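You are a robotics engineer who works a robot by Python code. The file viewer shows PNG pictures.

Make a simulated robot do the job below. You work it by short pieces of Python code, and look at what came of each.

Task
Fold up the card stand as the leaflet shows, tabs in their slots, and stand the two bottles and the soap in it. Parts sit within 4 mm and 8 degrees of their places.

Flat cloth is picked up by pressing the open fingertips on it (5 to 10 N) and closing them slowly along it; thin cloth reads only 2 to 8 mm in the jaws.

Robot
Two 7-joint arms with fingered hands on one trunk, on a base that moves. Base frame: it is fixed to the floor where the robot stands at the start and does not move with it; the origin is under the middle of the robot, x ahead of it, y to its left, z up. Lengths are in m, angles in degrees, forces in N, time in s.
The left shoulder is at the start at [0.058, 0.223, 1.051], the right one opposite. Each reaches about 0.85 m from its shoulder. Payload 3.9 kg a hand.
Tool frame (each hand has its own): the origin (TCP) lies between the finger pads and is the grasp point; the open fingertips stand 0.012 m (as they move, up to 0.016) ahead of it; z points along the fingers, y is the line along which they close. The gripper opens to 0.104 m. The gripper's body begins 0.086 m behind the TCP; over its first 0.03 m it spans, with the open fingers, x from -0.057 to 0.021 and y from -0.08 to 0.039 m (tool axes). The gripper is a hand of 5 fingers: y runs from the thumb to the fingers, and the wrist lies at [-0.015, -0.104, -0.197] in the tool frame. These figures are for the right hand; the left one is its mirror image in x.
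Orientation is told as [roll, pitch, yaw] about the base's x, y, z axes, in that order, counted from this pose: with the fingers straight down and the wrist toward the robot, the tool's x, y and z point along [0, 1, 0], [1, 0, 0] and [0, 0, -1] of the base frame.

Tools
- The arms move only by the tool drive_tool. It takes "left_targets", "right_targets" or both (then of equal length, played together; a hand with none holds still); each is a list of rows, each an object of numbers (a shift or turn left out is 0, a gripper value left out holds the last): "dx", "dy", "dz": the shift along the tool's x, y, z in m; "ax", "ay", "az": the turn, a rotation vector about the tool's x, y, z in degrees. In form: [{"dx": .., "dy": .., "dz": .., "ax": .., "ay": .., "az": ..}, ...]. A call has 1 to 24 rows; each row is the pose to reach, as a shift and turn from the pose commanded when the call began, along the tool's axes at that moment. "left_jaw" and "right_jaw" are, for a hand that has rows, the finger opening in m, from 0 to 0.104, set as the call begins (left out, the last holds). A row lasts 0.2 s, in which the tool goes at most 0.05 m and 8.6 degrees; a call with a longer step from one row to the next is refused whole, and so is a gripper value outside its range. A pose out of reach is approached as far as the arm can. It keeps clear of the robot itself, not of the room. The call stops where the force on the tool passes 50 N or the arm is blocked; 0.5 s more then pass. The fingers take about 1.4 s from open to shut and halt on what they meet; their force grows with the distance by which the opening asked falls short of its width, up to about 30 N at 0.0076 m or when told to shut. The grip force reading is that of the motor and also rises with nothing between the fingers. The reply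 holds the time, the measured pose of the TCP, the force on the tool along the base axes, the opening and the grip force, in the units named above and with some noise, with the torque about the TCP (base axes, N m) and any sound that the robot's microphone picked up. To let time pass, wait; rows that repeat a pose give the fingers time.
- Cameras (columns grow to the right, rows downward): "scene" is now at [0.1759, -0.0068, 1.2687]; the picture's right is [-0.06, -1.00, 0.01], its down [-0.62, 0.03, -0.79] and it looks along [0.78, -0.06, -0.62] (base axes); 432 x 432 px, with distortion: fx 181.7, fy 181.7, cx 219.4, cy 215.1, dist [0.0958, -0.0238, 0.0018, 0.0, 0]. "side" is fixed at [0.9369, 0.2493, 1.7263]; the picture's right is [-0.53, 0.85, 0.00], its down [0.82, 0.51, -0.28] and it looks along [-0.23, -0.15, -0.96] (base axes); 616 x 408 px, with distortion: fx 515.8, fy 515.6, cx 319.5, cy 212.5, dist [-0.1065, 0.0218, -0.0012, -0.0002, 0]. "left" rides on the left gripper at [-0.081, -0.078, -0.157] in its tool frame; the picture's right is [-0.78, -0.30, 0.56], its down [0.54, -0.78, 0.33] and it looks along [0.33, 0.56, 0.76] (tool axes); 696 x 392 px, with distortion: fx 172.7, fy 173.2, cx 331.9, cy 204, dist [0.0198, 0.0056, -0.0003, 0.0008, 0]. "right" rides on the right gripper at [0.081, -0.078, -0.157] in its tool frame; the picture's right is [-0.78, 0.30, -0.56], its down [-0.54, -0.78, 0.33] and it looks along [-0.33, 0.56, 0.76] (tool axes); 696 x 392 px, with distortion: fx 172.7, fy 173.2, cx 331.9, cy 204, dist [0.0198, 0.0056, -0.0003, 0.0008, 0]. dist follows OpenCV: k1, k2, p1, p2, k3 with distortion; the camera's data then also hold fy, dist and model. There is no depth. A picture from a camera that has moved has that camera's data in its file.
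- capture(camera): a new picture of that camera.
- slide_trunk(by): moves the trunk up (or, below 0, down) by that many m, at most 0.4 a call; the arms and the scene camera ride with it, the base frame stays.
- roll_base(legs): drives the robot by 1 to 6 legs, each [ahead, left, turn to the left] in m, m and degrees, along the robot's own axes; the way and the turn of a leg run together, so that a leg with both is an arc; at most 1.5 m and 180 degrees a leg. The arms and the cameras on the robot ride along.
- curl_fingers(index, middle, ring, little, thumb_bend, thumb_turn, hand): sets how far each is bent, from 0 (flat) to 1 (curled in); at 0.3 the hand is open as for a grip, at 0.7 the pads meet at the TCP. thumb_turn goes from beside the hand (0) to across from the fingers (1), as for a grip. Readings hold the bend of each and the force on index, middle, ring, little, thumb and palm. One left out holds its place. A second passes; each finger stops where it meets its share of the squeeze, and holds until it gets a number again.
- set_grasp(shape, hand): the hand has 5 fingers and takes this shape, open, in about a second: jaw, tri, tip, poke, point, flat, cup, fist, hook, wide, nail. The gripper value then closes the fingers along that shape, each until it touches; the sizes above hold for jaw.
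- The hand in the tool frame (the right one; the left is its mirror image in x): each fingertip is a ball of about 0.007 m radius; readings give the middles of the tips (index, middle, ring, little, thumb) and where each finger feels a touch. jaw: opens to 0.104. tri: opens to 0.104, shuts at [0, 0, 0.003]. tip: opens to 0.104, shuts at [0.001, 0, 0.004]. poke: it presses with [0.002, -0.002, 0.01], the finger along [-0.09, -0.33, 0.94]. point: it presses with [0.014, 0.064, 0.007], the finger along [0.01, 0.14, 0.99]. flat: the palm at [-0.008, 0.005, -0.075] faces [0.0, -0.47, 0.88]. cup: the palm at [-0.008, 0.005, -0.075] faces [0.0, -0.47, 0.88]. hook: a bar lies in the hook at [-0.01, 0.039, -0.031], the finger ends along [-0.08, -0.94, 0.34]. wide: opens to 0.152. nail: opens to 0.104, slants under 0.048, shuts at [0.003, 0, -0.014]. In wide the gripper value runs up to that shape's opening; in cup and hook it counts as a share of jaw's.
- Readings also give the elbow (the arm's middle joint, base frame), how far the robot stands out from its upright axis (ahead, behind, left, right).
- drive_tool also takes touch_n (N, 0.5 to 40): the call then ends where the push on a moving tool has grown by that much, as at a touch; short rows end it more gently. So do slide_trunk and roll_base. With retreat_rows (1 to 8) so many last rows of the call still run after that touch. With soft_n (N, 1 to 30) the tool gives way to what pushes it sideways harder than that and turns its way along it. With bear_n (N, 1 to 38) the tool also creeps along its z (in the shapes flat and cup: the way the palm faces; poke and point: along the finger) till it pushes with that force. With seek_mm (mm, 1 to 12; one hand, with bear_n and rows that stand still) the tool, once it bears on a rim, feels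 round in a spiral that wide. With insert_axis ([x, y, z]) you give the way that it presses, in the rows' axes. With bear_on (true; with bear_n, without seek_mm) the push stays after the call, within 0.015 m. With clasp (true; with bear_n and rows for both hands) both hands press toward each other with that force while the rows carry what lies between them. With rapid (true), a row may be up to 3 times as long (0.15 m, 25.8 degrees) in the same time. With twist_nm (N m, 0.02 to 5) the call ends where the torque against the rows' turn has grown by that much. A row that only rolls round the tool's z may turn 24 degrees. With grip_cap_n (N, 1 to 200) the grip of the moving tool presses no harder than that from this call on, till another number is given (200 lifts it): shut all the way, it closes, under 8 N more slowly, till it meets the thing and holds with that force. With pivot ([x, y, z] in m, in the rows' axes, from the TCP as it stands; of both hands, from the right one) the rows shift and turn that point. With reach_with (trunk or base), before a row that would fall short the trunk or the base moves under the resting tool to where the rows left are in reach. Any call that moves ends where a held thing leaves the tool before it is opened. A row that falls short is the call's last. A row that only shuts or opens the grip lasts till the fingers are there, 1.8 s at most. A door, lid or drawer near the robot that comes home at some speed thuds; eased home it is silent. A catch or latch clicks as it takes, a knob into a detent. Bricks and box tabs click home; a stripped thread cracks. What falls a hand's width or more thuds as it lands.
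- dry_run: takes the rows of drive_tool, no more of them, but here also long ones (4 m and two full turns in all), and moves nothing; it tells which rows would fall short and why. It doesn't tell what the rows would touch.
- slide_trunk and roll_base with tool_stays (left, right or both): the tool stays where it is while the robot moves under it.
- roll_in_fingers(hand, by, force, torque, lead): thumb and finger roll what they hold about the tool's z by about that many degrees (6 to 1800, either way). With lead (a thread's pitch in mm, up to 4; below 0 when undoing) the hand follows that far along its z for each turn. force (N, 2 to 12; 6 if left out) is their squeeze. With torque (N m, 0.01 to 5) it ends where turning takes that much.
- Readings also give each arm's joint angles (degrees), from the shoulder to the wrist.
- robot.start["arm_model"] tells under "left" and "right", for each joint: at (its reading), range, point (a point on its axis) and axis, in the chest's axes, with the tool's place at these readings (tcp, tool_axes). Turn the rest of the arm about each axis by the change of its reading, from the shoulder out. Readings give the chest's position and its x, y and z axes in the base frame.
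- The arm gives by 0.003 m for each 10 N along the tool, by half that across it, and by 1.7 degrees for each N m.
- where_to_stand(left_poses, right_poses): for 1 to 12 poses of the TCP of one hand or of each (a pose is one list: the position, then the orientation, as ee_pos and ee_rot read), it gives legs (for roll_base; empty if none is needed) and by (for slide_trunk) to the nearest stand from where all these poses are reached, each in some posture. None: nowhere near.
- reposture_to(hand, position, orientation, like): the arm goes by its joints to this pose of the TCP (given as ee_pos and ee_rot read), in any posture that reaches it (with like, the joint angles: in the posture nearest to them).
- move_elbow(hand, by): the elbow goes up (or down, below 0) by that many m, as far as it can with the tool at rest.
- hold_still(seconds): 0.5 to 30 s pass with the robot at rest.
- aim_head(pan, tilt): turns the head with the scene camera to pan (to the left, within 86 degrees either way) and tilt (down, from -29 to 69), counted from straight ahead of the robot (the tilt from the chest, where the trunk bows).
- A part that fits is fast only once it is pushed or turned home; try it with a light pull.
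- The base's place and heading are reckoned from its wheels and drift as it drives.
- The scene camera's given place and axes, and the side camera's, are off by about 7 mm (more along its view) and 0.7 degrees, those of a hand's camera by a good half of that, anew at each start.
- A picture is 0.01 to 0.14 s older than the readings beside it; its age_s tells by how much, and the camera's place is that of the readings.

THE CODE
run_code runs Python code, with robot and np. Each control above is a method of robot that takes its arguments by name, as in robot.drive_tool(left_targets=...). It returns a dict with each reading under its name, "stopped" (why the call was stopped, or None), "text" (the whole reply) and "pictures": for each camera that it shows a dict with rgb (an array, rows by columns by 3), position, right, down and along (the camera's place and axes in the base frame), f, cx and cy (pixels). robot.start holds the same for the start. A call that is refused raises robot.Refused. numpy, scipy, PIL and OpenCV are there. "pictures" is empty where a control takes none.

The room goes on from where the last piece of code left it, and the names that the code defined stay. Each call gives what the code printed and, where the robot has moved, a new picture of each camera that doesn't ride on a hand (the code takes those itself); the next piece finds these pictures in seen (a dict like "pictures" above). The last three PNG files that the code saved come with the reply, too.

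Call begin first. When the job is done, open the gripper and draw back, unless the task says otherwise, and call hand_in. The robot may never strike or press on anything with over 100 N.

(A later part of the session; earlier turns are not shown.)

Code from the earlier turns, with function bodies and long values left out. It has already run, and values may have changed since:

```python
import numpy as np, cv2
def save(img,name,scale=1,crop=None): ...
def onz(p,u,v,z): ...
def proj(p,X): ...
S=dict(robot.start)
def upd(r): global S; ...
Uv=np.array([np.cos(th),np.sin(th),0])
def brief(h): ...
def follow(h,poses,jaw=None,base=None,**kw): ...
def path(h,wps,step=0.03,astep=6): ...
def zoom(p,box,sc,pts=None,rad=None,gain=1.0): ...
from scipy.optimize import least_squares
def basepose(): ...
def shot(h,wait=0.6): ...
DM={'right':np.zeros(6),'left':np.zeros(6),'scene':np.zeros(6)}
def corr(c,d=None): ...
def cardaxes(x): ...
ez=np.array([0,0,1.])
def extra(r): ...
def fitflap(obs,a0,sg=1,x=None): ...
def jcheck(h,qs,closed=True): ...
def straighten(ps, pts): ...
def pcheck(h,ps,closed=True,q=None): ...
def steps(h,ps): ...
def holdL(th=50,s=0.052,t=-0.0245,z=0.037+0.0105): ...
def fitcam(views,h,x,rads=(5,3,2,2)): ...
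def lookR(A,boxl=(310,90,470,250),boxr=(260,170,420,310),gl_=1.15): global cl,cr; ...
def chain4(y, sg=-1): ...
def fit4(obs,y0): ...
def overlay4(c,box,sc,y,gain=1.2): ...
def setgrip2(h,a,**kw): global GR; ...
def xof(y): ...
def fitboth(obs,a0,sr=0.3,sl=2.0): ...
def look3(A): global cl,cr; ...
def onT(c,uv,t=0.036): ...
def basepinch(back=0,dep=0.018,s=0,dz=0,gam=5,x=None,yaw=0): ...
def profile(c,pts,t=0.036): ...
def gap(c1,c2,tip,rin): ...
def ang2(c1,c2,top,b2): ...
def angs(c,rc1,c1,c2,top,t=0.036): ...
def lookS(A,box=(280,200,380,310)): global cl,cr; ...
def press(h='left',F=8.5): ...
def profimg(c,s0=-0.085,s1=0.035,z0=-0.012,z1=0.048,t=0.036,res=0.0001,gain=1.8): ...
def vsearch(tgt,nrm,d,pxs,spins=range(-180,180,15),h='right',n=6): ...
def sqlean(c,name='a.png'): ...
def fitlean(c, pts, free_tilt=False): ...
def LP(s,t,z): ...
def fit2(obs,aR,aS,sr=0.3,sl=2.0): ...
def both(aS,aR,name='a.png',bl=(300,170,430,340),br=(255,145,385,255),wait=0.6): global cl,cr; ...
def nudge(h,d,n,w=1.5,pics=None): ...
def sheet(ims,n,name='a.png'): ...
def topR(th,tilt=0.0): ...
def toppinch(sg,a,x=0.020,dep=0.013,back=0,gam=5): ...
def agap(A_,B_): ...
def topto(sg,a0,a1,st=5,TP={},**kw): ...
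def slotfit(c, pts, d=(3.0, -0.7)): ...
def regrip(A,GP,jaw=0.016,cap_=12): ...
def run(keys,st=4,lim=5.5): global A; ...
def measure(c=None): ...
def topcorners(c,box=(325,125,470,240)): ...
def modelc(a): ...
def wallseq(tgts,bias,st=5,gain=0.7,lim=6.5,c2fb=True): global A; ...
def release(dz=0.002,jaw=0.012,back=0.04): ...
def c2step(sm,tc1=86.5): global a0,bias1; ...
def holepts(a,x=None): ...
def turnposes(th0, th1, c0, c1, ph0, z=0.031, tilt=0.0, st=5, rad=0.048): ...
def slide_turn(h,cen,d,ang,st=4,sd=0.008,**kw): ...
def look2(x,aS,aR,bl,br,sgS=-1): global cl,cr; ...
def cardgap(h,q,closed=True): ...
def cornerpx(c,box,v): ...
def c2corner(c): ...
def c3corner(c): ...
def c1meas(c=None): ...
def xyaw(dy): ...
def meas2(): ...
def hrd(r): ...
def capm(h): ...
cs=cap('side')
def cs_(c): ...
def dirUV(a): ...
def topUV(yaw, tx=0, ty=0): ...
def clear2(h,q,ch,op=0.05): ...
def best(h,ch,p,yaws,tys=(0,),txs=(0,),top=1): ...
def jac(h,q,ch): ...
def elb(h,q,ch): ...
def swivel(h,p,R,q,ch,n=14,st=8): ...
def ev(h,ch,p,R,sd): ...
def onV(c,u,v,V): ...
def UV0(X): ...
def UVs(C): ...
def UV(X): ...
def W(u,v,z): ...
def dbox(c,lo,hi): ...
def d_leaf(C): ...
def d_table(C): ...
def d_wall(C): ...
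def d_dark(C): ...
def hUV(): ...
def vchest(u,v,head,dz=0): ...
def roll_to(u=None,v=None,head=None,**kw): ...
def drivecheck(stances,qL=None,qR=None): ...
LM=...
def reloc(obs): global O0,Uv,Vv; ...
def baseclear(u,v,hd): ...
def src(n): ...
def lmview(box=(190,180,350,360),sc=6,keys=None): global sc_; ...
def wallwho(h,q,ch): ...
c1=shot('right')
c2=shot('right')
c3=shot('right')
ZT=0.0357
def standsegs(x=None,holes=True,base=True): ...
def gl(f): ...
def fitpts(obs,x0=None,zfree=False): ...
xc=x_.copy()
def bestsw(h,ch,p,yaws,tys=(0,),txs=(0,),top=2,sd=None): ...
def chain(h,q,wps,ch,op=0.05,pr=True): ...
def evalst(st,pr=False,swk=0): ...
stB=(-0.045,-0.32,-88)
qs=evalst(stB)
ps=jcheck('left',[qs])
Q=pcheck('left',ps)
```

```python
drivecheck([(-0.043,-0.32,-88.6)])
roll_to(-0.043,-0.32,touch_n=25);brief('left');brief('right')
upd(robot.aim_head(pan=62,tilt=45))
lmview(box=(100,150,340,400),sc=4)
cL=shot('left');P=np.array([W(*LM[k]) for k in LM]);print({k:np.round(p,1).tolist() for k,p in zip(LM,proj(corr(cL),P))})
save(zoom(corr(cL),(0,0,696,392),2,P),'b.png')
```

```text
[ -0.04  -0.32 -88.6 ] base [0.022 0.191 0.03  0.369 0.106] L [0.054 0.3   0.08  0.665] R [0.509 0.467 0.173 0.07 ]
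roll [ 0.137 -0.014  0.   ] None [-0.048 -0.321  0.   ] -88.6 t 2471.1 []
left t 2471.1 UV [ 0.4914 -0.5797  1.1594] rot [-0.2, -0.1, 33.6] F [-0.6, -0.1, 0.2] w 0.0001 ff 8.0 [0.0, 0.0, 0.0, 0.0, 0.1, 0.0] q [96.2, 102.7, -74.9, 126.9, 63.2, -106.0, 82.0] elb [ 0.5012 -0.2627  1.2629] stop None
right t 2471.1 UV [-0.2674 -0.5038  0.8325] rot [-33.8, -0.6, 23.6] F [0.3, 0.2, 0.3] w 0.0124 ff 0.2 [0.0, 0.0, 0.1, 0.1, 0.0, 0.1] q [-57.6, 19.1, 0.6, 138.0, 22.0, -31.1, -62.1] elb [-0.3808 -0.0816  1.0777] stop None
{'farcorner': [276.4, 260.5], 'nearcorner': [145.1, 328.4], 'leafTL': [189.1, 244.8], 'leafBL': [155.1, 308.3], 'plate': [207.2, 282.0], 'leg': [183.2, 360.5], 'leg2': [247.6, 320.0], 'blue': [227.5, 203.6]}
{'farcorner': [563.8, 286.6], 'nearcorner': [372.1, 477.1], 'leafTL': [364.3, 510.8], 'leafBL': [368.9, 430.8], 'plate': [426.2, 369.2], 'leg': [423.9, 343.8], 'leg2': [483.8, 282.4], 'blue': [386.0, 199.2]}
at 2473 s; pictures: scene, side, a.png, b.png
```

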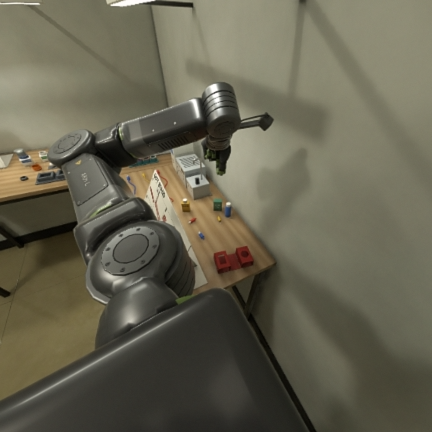

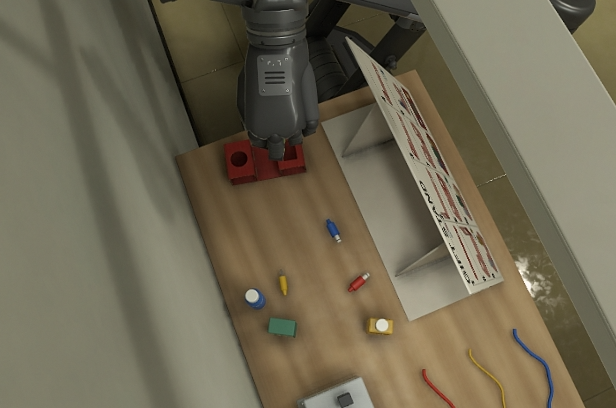

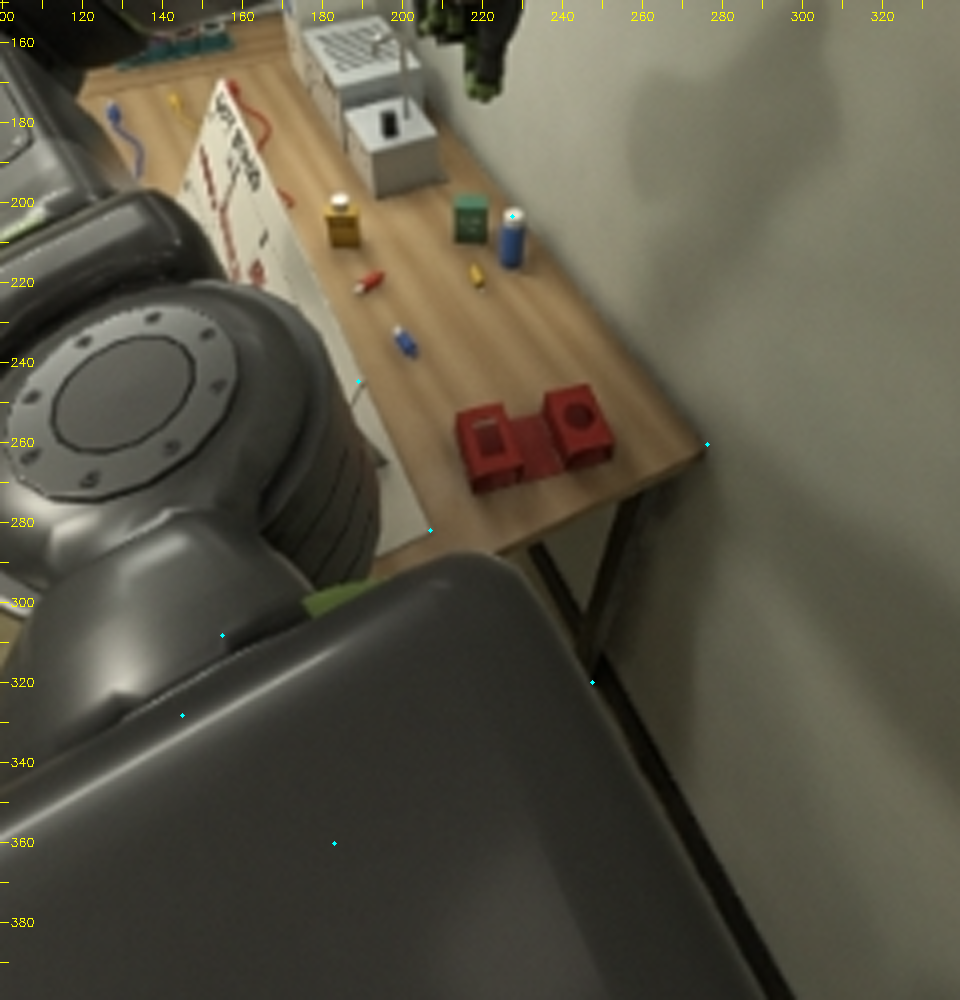

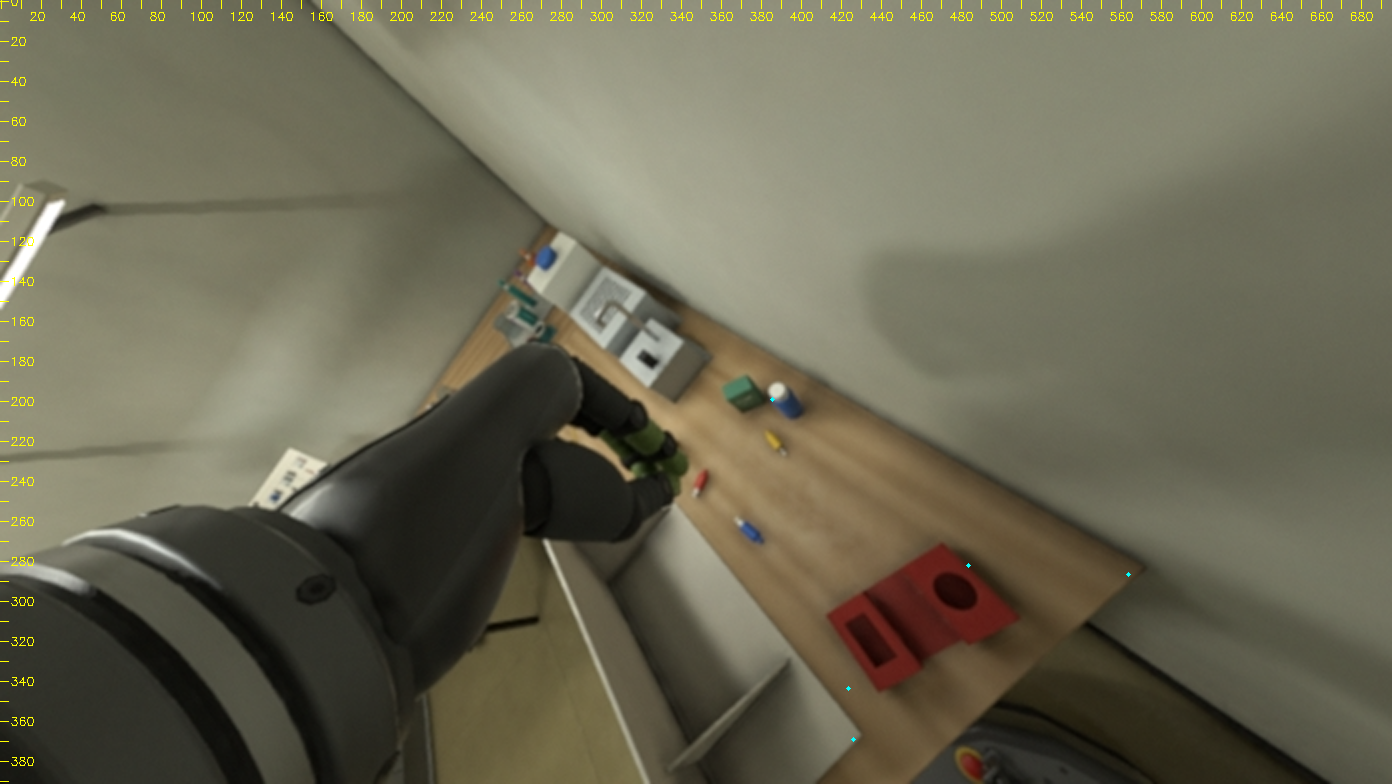

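```python
from scipy.ndimage import map_coordinates, gaussian_filter
def topedges():
    E=[]  # s,t, outward normal (s,t), group
    for sg in(1,-1):
        for t in np.linspace(-.032,.032,13):
            E.append((sg*.073,t,sg,0,sg));E.append((sg*.023,t,-sg,0,sg))
        for s in np.linspace(.027,.069,9):
            E.append((sg*s,.036,0,1,sg));E.append((sg*s,-.036,0,-1,sg))
    for t in np.linspace(-.017,.017,8):E.append((.048+.01275,t,-1,0,2));E.append((.048-.01275,t,1,0,2))
    for s in np.linspace(.039,.057,5):E.append((s,.02085,0,-1,2));E.append((s,-.02085,0,1,2))
    for a in np.linspace(0,2*np.pi,29)[:-1]:E.append((-.048+.0158*np.cos(a),.0158*np.sin(a),-np.cos(a),-np.sin(a),-2))
    return np.array(E)
TE=topedges()
def epts(x,E=None,zt=ZT):
    E=TE if E is None else E;a_,b_=cardaxes(x);P=x[:3]+E[:,:1]*a_+E[:,1:2]*b_+zt*ez;T=-E[:,3:4]*a_+E[:,2:3]*b_;N=E[:,2:3]*a_+E[:,3:4]*b_;return P,T,N
def edgefind(c,x,rad=3,d=None,excl=None):
    cc=corr(c,d);P,T,N=epts(x);uv=proj(cc,P);tt=proj(cc,P+T*.001)-uv;nn=proj(cc,P+N*.001)-uv
    n=np.c_[-tt[:,1],tt[:,0]];n/=np.linalg.norm(n,axis=1)[:,None];n*=np.sign((n*nn).sum(1))[:,None];tt/=np.linalg.norm(tt,axis=1)[:,None]
    if 'rg' not in c:
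        im=c['rgb'].astype(float);c['rg']=gaussian_filter(im[...,0]-im[...,1],0.5);c['gb']=gaussian_filter(im[...,1]-im[...,2],0.5);c['lum']=gaussian_filter(im.mean(2),0.5)
    off=np.arange(-rad-3,rad+3.01,0.25);out=[]
    H,Wd=c['rg'].shape
    for i in range(len(P)):
        if not(6<uv[i,0]<Wd-7 and 6<uv[i,1]<H-7):continue
        if excl is not None and excl(uv[i]):continue
        pr=np.mean([map_coordinates(c['rg'],[uv[i,1]+off*n[i,1]+w*tt[i,1],uv[i,0]+off*n[i,0]+w*tt[i,0]],order=1) for w in(-1,0,1)],0)
        g=-(pr[8:]-pr[:-8]);o2=off[4:-4];m=np.abs(o2)<=rad;k=np.argmax(np.where(m,g,-1e9))
        if g[k]<7 or abs(o2[k])>rad-0.3:continue
        if pr[max(k+4-10,0)]<40:continue
        w=np.clip(g[k-6:k+7]-0.6*g[k],0,None);o=(w*o2[k-6:k+7]).sum()/w.sum()
        out.append((i,*(uv[i]+o*n[i]),*n[i],g[k]))
    return np.array(out)
def eres(c,x,F,d=None,zt=ZT):
    P,_,_=epts(x,TE[F[:,0].astype(int)],zt);return ((proj(corr(c,d),P)-F[:,1:3])*F[:,3:5]).sum(1)
def standfit(cs_,x0=None,zfree=False,rads=(5,3,2),pr=True,excl=None):
    x=(xc if x0 is None else x0).copy()
    if isinstance(cs_,dict):cs_=[cs_]
    for rad in rads:
        Fs=[edgefind(c,x,rad,excl=excl) for c in cs_]
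        def mk(y):z=x.copy();z[:2]+=y[:2];z[3]+=y[2];z[2]+=y[3]*zfree;return z
        o=least_squares(lambda y:np.concatenate([eres(c,mk(y),F) for c,F in zip(cs_,Fs)]+[[y[3]*10]]),[0,0,0,0.],x_scale=[.001,.001,.01,.001],loss='cauchy',f_scale=0.5)
        x=mk(o.x)
    for c,F in zip(cs_,Fs):c['F']=F
    if pr:print('stand UV',UV(x[:3]).round(4),'yaw',round(np.degrees(x[3])-np.degrees(np.arctan2(Uv[1],Uv[0])),2),'n',len(o.fun),'med',np.median(np.abs(o.fun)).round(2))
    return x
def showfit(c,x,sc=6,pad=15,gain=1.4,extra_pts=None):
    cc=corr(c);P,_,_=epts(x);uv=proj(cc,P);al=uv if extra_pts is None else np.vstack([uv,proj(cc,extra_pts)])
    b=np.r_[np.maximum(al.min(0)-pad,0),np.minimum(al.max(0)+pad,c['rgb'].shape[1::-1])].astype(int);sc=min(sc,1300/(b[2]-b[0]),1100/(b[3]-b[1]));sc=max(1,int(sc))
    im=zoom(cc,tuple(b),sc,None,None,gain)
    for p_ in uv:cv2.circle(im,tuple(int(v) for v in (p_-b[:2]+.5)*sc),1,(0,255,255),-1)
    if extra_pts is not None:
        for p_ in proj(cc,extra_pts):cv2.circle(im,tuple(int(v) for v in (p_-b[:2]+.5)*sc),1,(255,0,255),-1)
    return im
print('right cam check');xr=standfit([c1,c2,c3],zfree=True);xr=standfit([c3])
x0=fitpts([(cL,(-.073,-.036,ZT),(471,271.5)),(cL,(-.073,.036,ZT),(509.5,309.5)),(cL,(.073,.036,ZT),(440,346)),(cL,(.073,-.036,ZT),(413,308.5))])
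xl=standfit(cL,x0);xl2=standfit(cL,xl,zfree=True)
save(showfit(cL,xl),'a.png');save(showfit(c3,xr),'b.png')
```

```text
right cam check
stand UV [ 0.3724 -0.5784  0.8012] yaw 79.55 n 330 med 0.4
stand UV [ 0.3729 -0.5787  0.8005] yaw 79.36 n 137 med 0.32
res [ 0.  -0.4  0.9 -0.6 -0.8  1.1 -0.7 -0.3]
stand UV [ 0.3641 -0.5836  0.8005] yaw 78.5 n 142 med 0.18
stand UV [ 0.364  -0.5836  0.7992] yaw 78.51 n 143 med 0.18
at 2473 s; pictures: a.png, b.png
```

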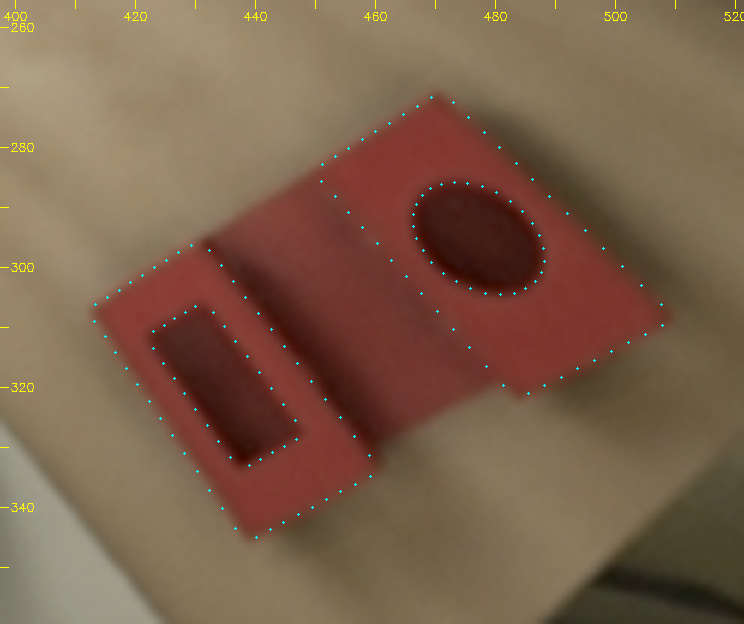

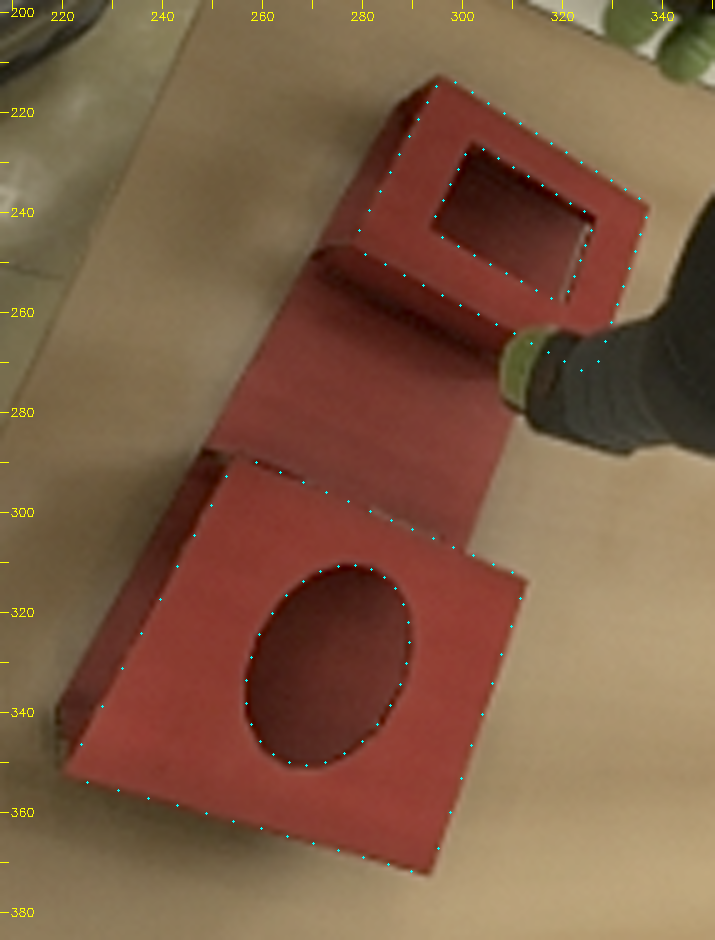

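```python
print(UV(onz(corr(cL),572.5,283.5,0.801)),UV(onz(corr(cL),430.3,367,0.803)),UV(onz(corr(cL),388.5,194.5,0.878)),UV(onz(corr(cL),337.5,252,0.803)))
print('side',UV0(onz(cs,176,157,0.801)),UV0(onz(cs,321,122.5,0.803)),UV0(onz(cs,252,296,0.878)),UV0(onz(cs,409.5,320.5,0.803)))
reloc([(cL,LM['farcorner'],(572.5,283.5)),(cL,LM['plate'],(430.3,367)),(cL,LM['blue'],(388.5,194.5)),(cL,(0.752,-0.443,0.803),(337.5,252))])
xc=xl.copy();es,et=cardaxes(xc);print(UV(xc[:3]),UV(basepose()[0]),hUV());brief('left')
views=[(W(0.47,-0.58,1.02),topUV(-20)),(W(0.45,-0.58,0.96),topUV(-20)),(W(0.40,-0.59,0.94),topUV(-40)),(W(0.44,-0.57,0.93),topUV(5)),(W(0.50,-0.56,0.93),topUV(30)),(W(0.46,-0.58,0.90),topUV(-20))]
_=chain('left',np.array(S['left_joint angles']),views,None)
```

```text
[ 0.2837 -0.7469  0.801 ] [ 0.328  -0.4532  0.803 ] [ 0.6152 -0.6953  0.878 ] [ 0.6622 -0.4539  0.803 ]
side [ 0.2923 -0.7304  0.801 ] [ 0.3338 -0.4425  0.803 ] [ 0.6126 -0.6807  0.878 ] [ 0.7478 -0.4441  0.803 ]
[ 0.0051 -0.0273  1.3016] [  0.1  -0.9   4.2   3.6   0.    3.8 -14.1 -13.9]
[ 0.3706 -0.5722  0.8005] [-0.0354 -0.3005  0.    ] -89.89081676447657
left t 2472.7 UV [ 0.4975 -0.5715  1.1595] rot [-0.2, -0.1, 33.6] F [0.1, 0.3, -0.2] w 0.0001 ff 8.6 [0.0, 0.0, 0.0, 0.0, 0.0, 0.0] q [96.2, 102.6, -74.9, 126.9, 63.1, -106.0, 82.0] elb [ 0.5118 -0.2558  1.2612] stop None
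[ 0.47 -0.58  1.02] 0.0 [ 84. 100. -95. 131.  48. -90. 104.] [0.081 0.207 0.079 0.294] elb [ 0.52 -0.27  1.26]
[ 0.45 -0.58  0.96] 0.0 [  78.   94. -102.  130.   40.  -86.  116.] [0.089 0.147 0.079 0.277] elb [ 0.52 -0.3   1.26]
[ 0.4  -0.59  0.94] 0.0 [  75.   92. -105.  135.   30.  -77.  108.] [0.065 0.127 0.089 0.246] elb [ 0.52 -0.31  1.25]
[ 0.44 -0.57  0.93] 0.0 [  76.   84. -104.  125.   49.  -98.  142.] [0.069 0.117 0.048 0.246] elb [ 0.52 -0.35  1.24]
[ 0.5  -0.56  0.93] 0.0 [  77.   85. -102.  111.   61. -100.  151.] [0.088 0.117 0.034 0.292] elb [ 0.52 -0.35  1.25]
[ 0.46 -0.58  0.9 ] 0.0 [  72.   90. -108.  124.   33.  -78.  122.] [0.054 0.087 0.036 0.287] elb [ 0.52 -0.32  1.25]
at 2473 s; pictures: none, as the robot has not moved
```

```python
LM['farcorner']=(0.290,-0.731,0.801);LM['plate']=(0.332,-0.443,0.803)
reloc([(cL,LM['farcorner'],(572.5,283.5)),(cL,LM['plate'],(430.3,367)),(cL,LM['blue'],(388.5,194.5))])
print(UV(xc[:3]),UV(basepose()[0]),hUV());brief('left')
views=[(W(0.47,-0.575,1.02),topUV(-20)),(W(0.45,-0.575,0.96),topUV(-20)),(W(0.41,-0.59,0.94),topUV(-40)),(W(0.44,-0.56,0.93),topUV(5)),(W(0.50,-0.55,0.93),topUV(30)),(W(0.46,-0.57,0.90),topUV(-20))]
_=chain('left',np.array(S['left_joint angles']),views,None)
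```

```text
[ 0.0035  0.0176 -1.5103] [-1.6  0.5  1.5 -0.9  2.7  1.4]
[ 0.3692 -0.5696  0.8005] [-0.0438 -0.3087  0.    ] -88.38048444987605
left t 2472.7 UV [ 0.4961 -0.5655  1.1595] rot [-0.2, -0.1, 33.6] F [0.1, 0.3, -0.2] w 0.0001 ff 8.6 [0.0, 0.0, 0.0, 0.0, 0.0, 0.0] q [96.2, 102.6, -74.9, 126.9, 63.1, -106.0, 82.0] elb [ 0.5021 -0.2496  1.2612] stop None
[ 0.47  -0.575  1.02 ] 0.0 [ 84. 100. -95. 131.  48. -89. 103.] [0.081 0.207 0.084 0.295] elb [ 0.51 -0.26  1.26]
[ 0.45  -0.575  0.96 ] 0.0 [  78.   95. -103.  131.   39.  -85.  114.] [0.087 0.147 0.084 0.278] elb [ 0.51 -0.28  1.26]
[ 0.41 -0.59  0.94] 0.0 [  76.   94. -105.  133.   30.  -74.  105.] [0.065 0.127 0.093 0.258] elb [ 0.51 -0.29  1.26]
[ 0.44 -0.56  0.93] 0.0 [  76.   86. -105.  126.   47.  -97.  141.] [0.068 0.117 0.058 0.256] elb [ 0.51 -0.34  1.25]
[ 0.5  -0.55  0.93] 0.0 [  77.   86. -103.  112.   60.  -99.  149.] [0.082 0.117 0.044 0.288] elb [ 0.51 -0.33  1.25]
[ 0.46 -0.57  0.9 ] 0.0 [  72.   92. -109.  125.   32.  -77.  121.] [0.049 0.087 0.046 0.286] elb [ 0.51 -0.3   1.25]
at 2473 s; pictures: none, as the robot has not moved
```

```python
VW_=[cL]
for p,R in views:
    follow('left',path('left',[(p,R)],step=0.025,astep=5),touch_n=8)
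    if S['stopped']:break
    VW_.append(shot('left',0.8));print(clear2('left',S['left_joint angles'],None).round(3),np.round(S['left_joint angles']))
ims=[cv2.resize(c['rgb'],None,fx=1,fy=1) for c in VW_[1:]]
save(np.vstack([np.hstack(ims[i:i+2]) for i in range(0,len(ims)-1,2)]),'a.png')
```

```text
[0.124 0.207 0.086 0.294] [ 81. 101. -92. 132.  48. -89. 103.]
[0.087 0.148 0.086 0.278] [ 75.  96. -99. 131.  39. -84. 114.]
[0.064 0.126 0.099 0.258] [  71.   94. -101.  133.   31.  -74.  105.]
[0.078 0.118 0.059 0.271] [ 69.  86. -98. 126.  47. -97. 141.]
[0.088 0.116 0.047 0.313] [ 69.  87. -94. 113.  59. -99. 149.]
[0.049 0.085 0.089 0.285] [ 61.  91. -98. 125.  31. -77. 122.]
at 2497 s; pictures: scene, side, a.png
```

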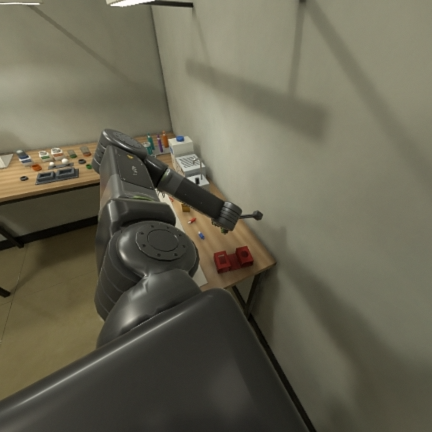

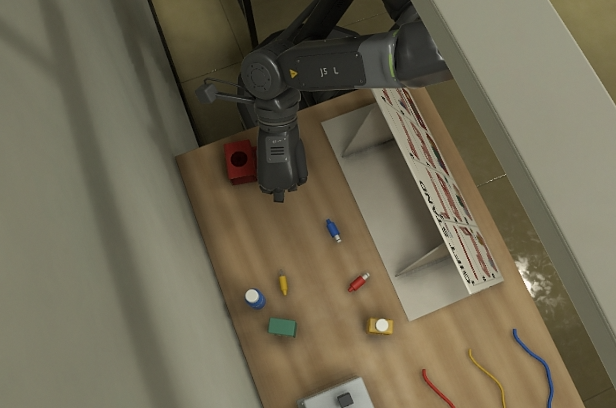

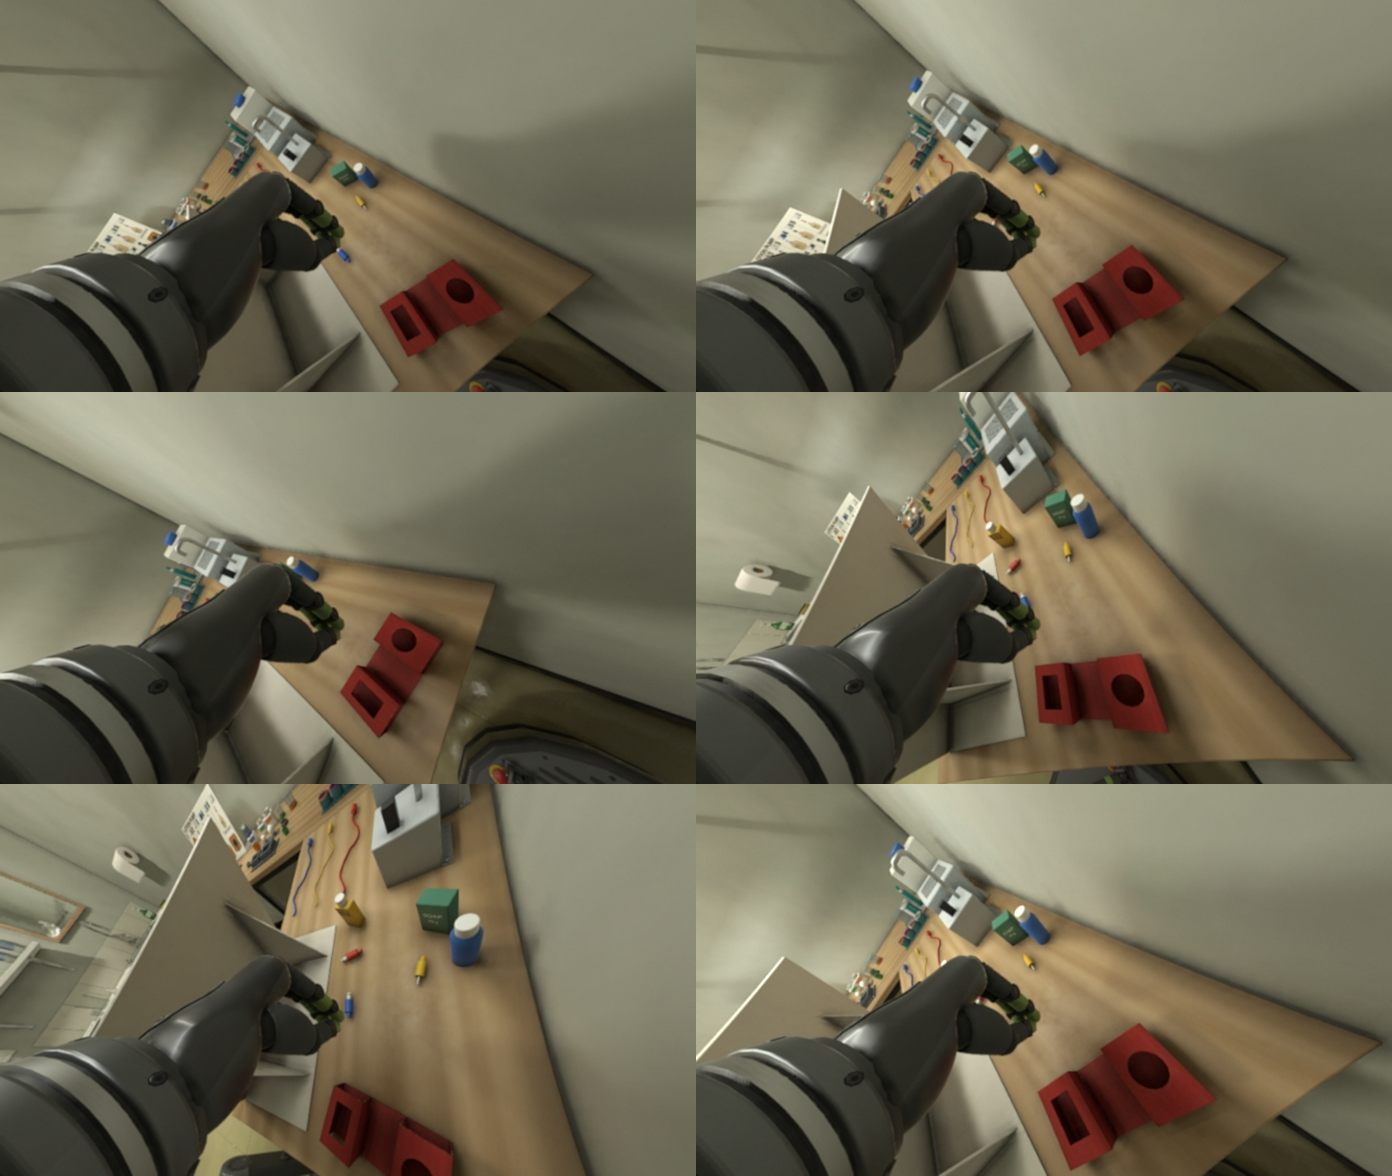

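```python
xs=[standfit(c,xc,rads=(6,4,2.5)) for c in VW_]
def calib(views,x0,d0,pts=()):
    Fs=[c['F'] for c in views];n=len(views)
    def un(y):
        x=x0.copy();x[:3]+=y[:3];x[3]+=y[3];return x,y[4:10],y[10:10+6*n].reshape(n,6),y[10+6*n:].reshape(-1,3)
    def res(y):
        x,d,e,PP=un(y);out=[]
        for c,F,e_ in zip(views,Fs,e):out.append(eres(c,x,F,d+e_)*0.5)
        for k,(P0,ob) in enumerate(pts):
            for i,uv in ob:out.append((proj(corr(views[i],d+e[i]),P0+PP[k])[0]-uv)*0.7)
        out+=[(e[:,:3]/0.0005*0.3).ravel(),(e[:,3:]/0.002*0.3).ravel(),d[:3]/0.004*0.3,d[3:]/0.008*0.3]
        return np.concatenate(out)
    y0=np.r_[0,0,0,0,d0,np.zeros(6*n+3*len(pts))]
    o=least_squares(res,y0,x_scale=0.001,loss='soft_l1',f_scale=0.4);x,d,e,PP=un(o.x)
    print('d',d.round(4),'stand',UV(x[:3]).round(4),round(np.degrees(x[3])-np.degrees(np.arctan2(Uv[1],Uv[0])),2));print((e*1000).round(1));print([UV(P0+PP[k]).round(4) for k,(P0,_) in enumerate(pts)])
    return x,d
xk,dk=calib(VW_,xc,DM['left'])
```

```text
stand UV [ 0.3692 -0.5696  0.8005] yaw 78.71 n 142 med 0.18
stand UV [ 0.3705 -0.5682  0.8005] yaw 78.62 n 142 med 0.22
stand UV [ 0.3699 -0.5678  0.8005] yaw 78.77 n 139 med 0.25
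stand UV [ 0.3699 -0.5678  0.8005] yaw 78.94 n 142 med 0.29
stand UV [ 0.3701 -0.5681  0.8005] yaw 78.57 n 135 med 0.38
stand UV [ 0.3686 -0.5685  0.8005] yaw 78.74 n 87 med 0.2
stand UV [ 0.37   -0.5666  0.8005] yaw 78.5 n 134 med 0.46
d [ 0.0022 -0.0054  0.     -0.0151 -0.0082  0.0046] stand [ 0.3719 -0.5672  0.8044] 79.33
[[-0.1 -0.6 -0.7  1.2  2.  -0.9]
 [ 0.1 -0.1 -0.6 -1.1  1.1 -0.7]
 [-0.1 -0.1 -0.2 -0.3 -0.7  0.3]
 [-0.4  0.3  0.4 -1.5 -1.5  0.5]
 [ 0.3  0.4  0.9 -0.2 -0.6 -0.4]
 [-0.1 -0.1  0.2  7.2  0.7  0.8]
 [ 0.1  0.1 -0.  -1.4 -1.2  0.7]]
[]
at 2497 s; pictures: none, as the robot has not moved
```

```python
DMl_old=DM['left'].copy();DM['left']=dk.copy()
def crop(c,X,half=30,sc=7,pts=None,gain=1.2):
    uv=proj(corr(c),X)[0];b=(int(uv[0]-half),int(uv[1]-half),int(uv[0]+half),int(uv[1]+half))
    H,Wd=c['rgb'].shape[:2];dx=max(0,-b[0])-max(0,b[2]-Wd);dy=max(0,-b[1])-max(0,b[3]-H);b=(b[0]+dx,b[1]+dy,b[2]+dx,b[3]+dy)
    return zoom(corr(c),b,sc,pts,None,gain)
def grid(ims,n):
    while len(ims)%n:ims=ims+[np.zeros_like(ims[0])]
    return np.vstack([np.hstack(ims[i:i+n]) for i in range(0,len(ims),n)])
save(grid([crop(VW_[i],W(0.635,-0.67,0.845),38,6,[W(*LM['blue'])]) for i in (0,1,2,4,5,6)],3),'a.png')
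```

```text
at 2497 s; pictures: a.png
```

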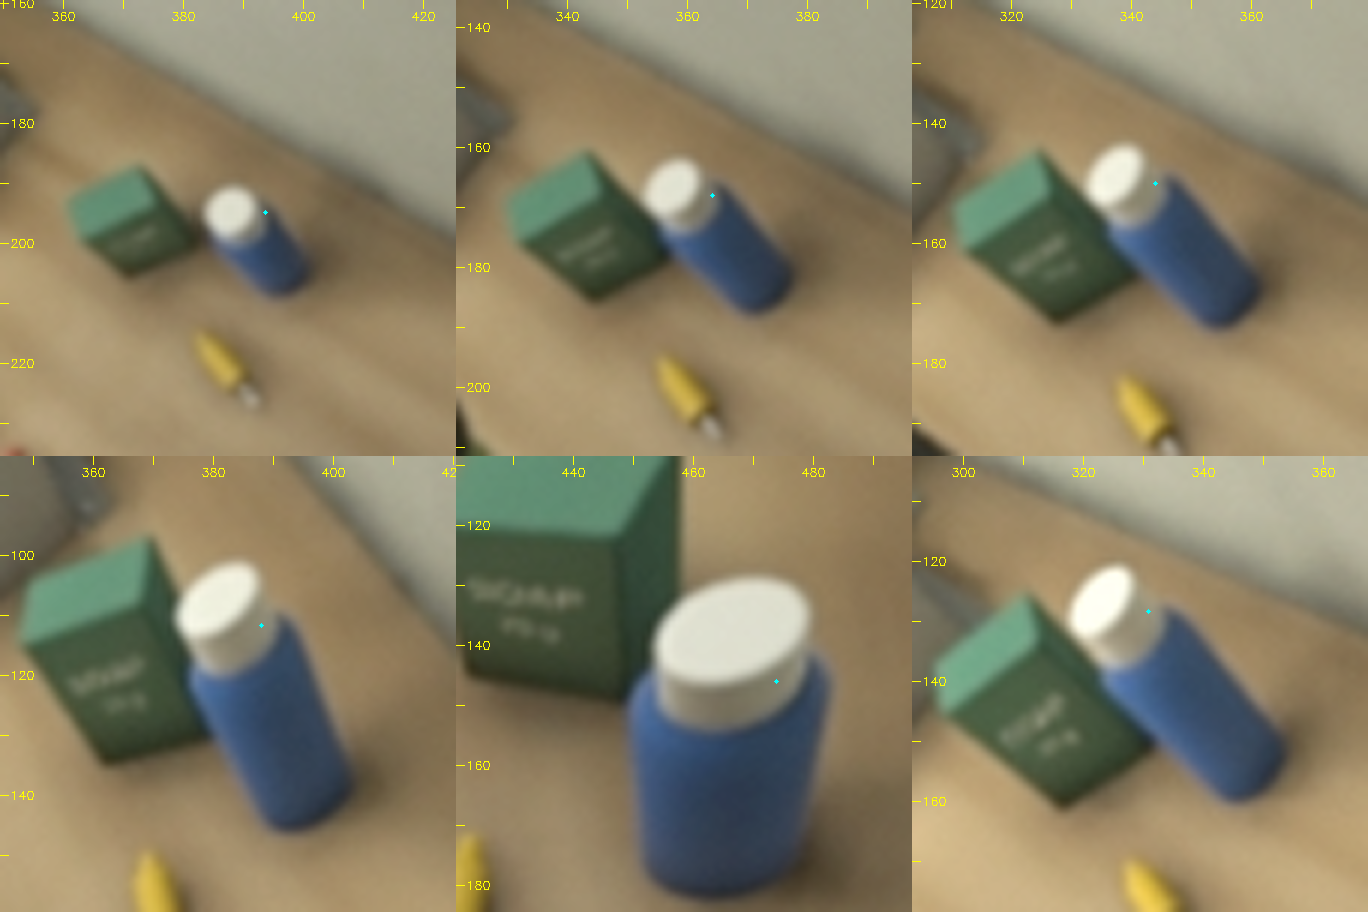

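```python
pts_=[(W(0.62,-0.675,0.885),[(0,(388.0,194.8)),(1,(357.7,166.8)),(2,(337.5,148.8)),(4,(381.0,107.3)),(5,(466.7,137.7)),(6,(323.2,126.7))]),
(W(0.68,-0.63,0.863),[(0,(362.7,199)),(1,(331.7,173.7)),(2,(312,161.3)),(4,(347.8,114.7)),(6,(296,145))]),
(W(0.66,-0.665,0.863),[(1,(346,167)),(2,(326.8,151.3)),(4,(368.3,108.5)),(5,(447.5,121.8)),(6,(312.2,132.2))]),
(W(0.68,-0.68,0.863),[(0,(372.7,187)),(1,(343.5,160.5)),(2,(324.8,144.3)),(4,(369.5,97)),(6,(310.8,125.5))]),
(W(0.68,-0.63,0.801),[(0,(371.2,205.7)),(1,(344.7,185.8)),(2,(327.8,173.7)),(4,(362.2,135.3)),(5,(422.3,145.2)),(6,(316.7,161.3))])]
xs=[standfit(c,xk,rads=(4,2.5),pr=False) for c in VW_]
xk,dk=calib(VW_,xk,dk,pts_)
DM['left']=dk.copy()
xs=[standfit(c,xk,rads=(3,2)) for c in VW_]
save(np.hstack([cv2.resize(showfit(VW_[i],xs[i],5),(660,600)) for i in (4,6)]),'a.png')
```

```text
d [ 0.0017 -0.0054  0.0004 -0.015  -0.0056  0.0044] stand [ 0.3719 -0.5673  0.8042] 79.29
[[-0.1 -0.5 -0.6  1.4  1.5 -0.3]
 [ 0.1 -0.1 -0.3 -2.   0.9 -1.1]
 [-0.  -0.1 -0.2 -0.6 -0.6  0.6]
 [-0.4  0.3  0.3 -1.7 -1.4  0.7]
 [ 0.3  0.8  0.3  1.4 -1.  -1. ]
 [-0.1 -0.2  0.3  6.   0.5  0.1]
 [ 0.2 -0.   0.1 -2.4 -0.3  1.2]]
[array([ 0.6221, -0.6754,  0.8842]), array([ 0.6858, -0.6235,  0.8676]), array([ 0.6615, -0.6605,  0.87  ]), array([ 0.6867, -0.6711,  0.8664]), array([ 0.6842, -0.6237,  0.8042])]
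stand UV [ 0.3721 -0.566   0.8042] yaw 79.36 n 142 med 0.17
stand UV [ 0.3729 -0.567   0.8042] yaw 79.21 n 142 med 0.18
stand UV [ 0.372  -0.5675  0.8042] yaw 79.27 n 139 med 0.15
stand UV [ 0.3715 -0.5682  0.8042] yaw 79.17 n 142 med 0.23
stand UV [ 0.372  -0.5674  0.8042] yaw 79.22 n 136 med 0.27
stand UV [ 0.3698 -0.5678  0.8042] yaw 79.7 n 87 med 0.2
stand UV [ 0.3723 -0.5676  0.8042] yaw 79.22 n 134 med 0.23
at 2497 s; pictures: a.png
```

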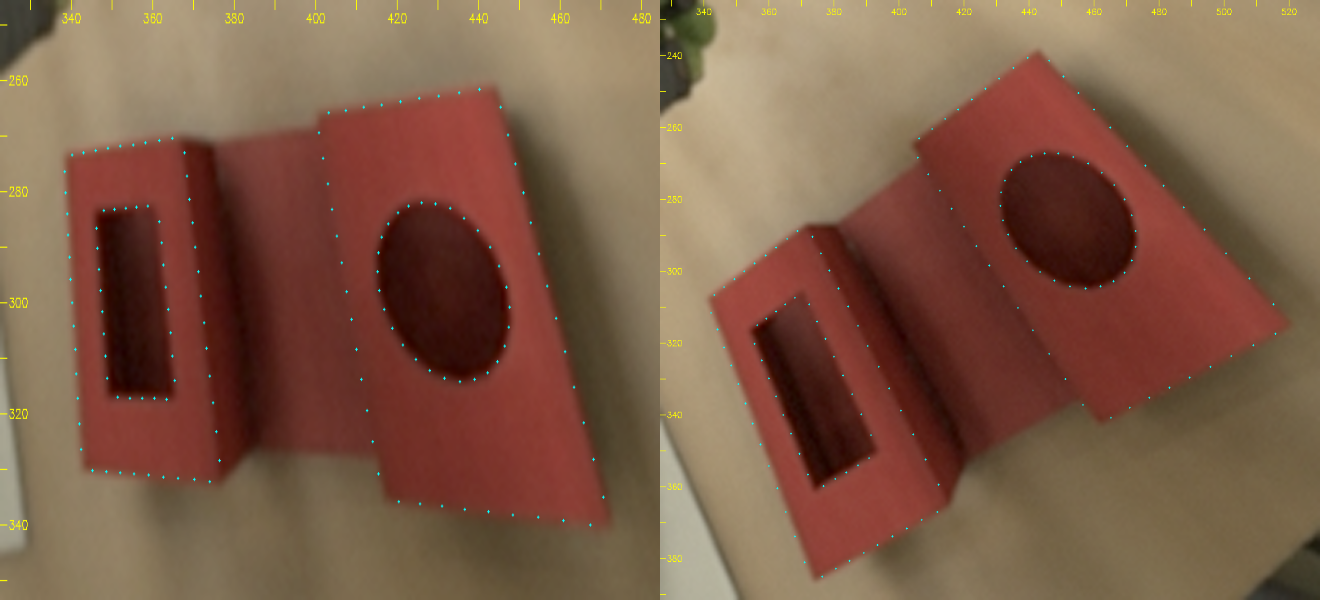

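```python
xc=xk.copy();es,et=cardaxes(xc)
c=VW_[5];P=np.array([W(u,v,0.803) for u in (0.45,0.55,0.62,0.70) for v in (-0.72,-0.73,-0.74)])
save(zoom(corr(c),(440,40,600,330),4,P),'a.png')
c=VW_[0];P=np.array([W(u,v,0.803) for u in (0.30,0.45,0.55,0.62,0.70) for v in (-0.72,-0.73,-0.74)]+[W(0.332,-0.443,0.805),W(0.33,-0.402,1.063),W(0.752,-0.402,1.063)])
save(zoom(corr(c),(260,150,600,392),4,P),'b.png')
c=VW_[4];P=np.array([W(0.332,-0.443,0.805),W(0.75,-0.443,0.805),W(0.33,-0.402,1.063),W(0.752,-0.402,1.063),W(0.5,-0.402,1.063),W(0.6,-0.402,1.063),W(0.29,-0.731,0.803)])
save(zoom(corr(c),(0,60,696,392),2,P),'c.png')
```

```text
at 2497 s; pictures: a.png, b.png, c.png
```

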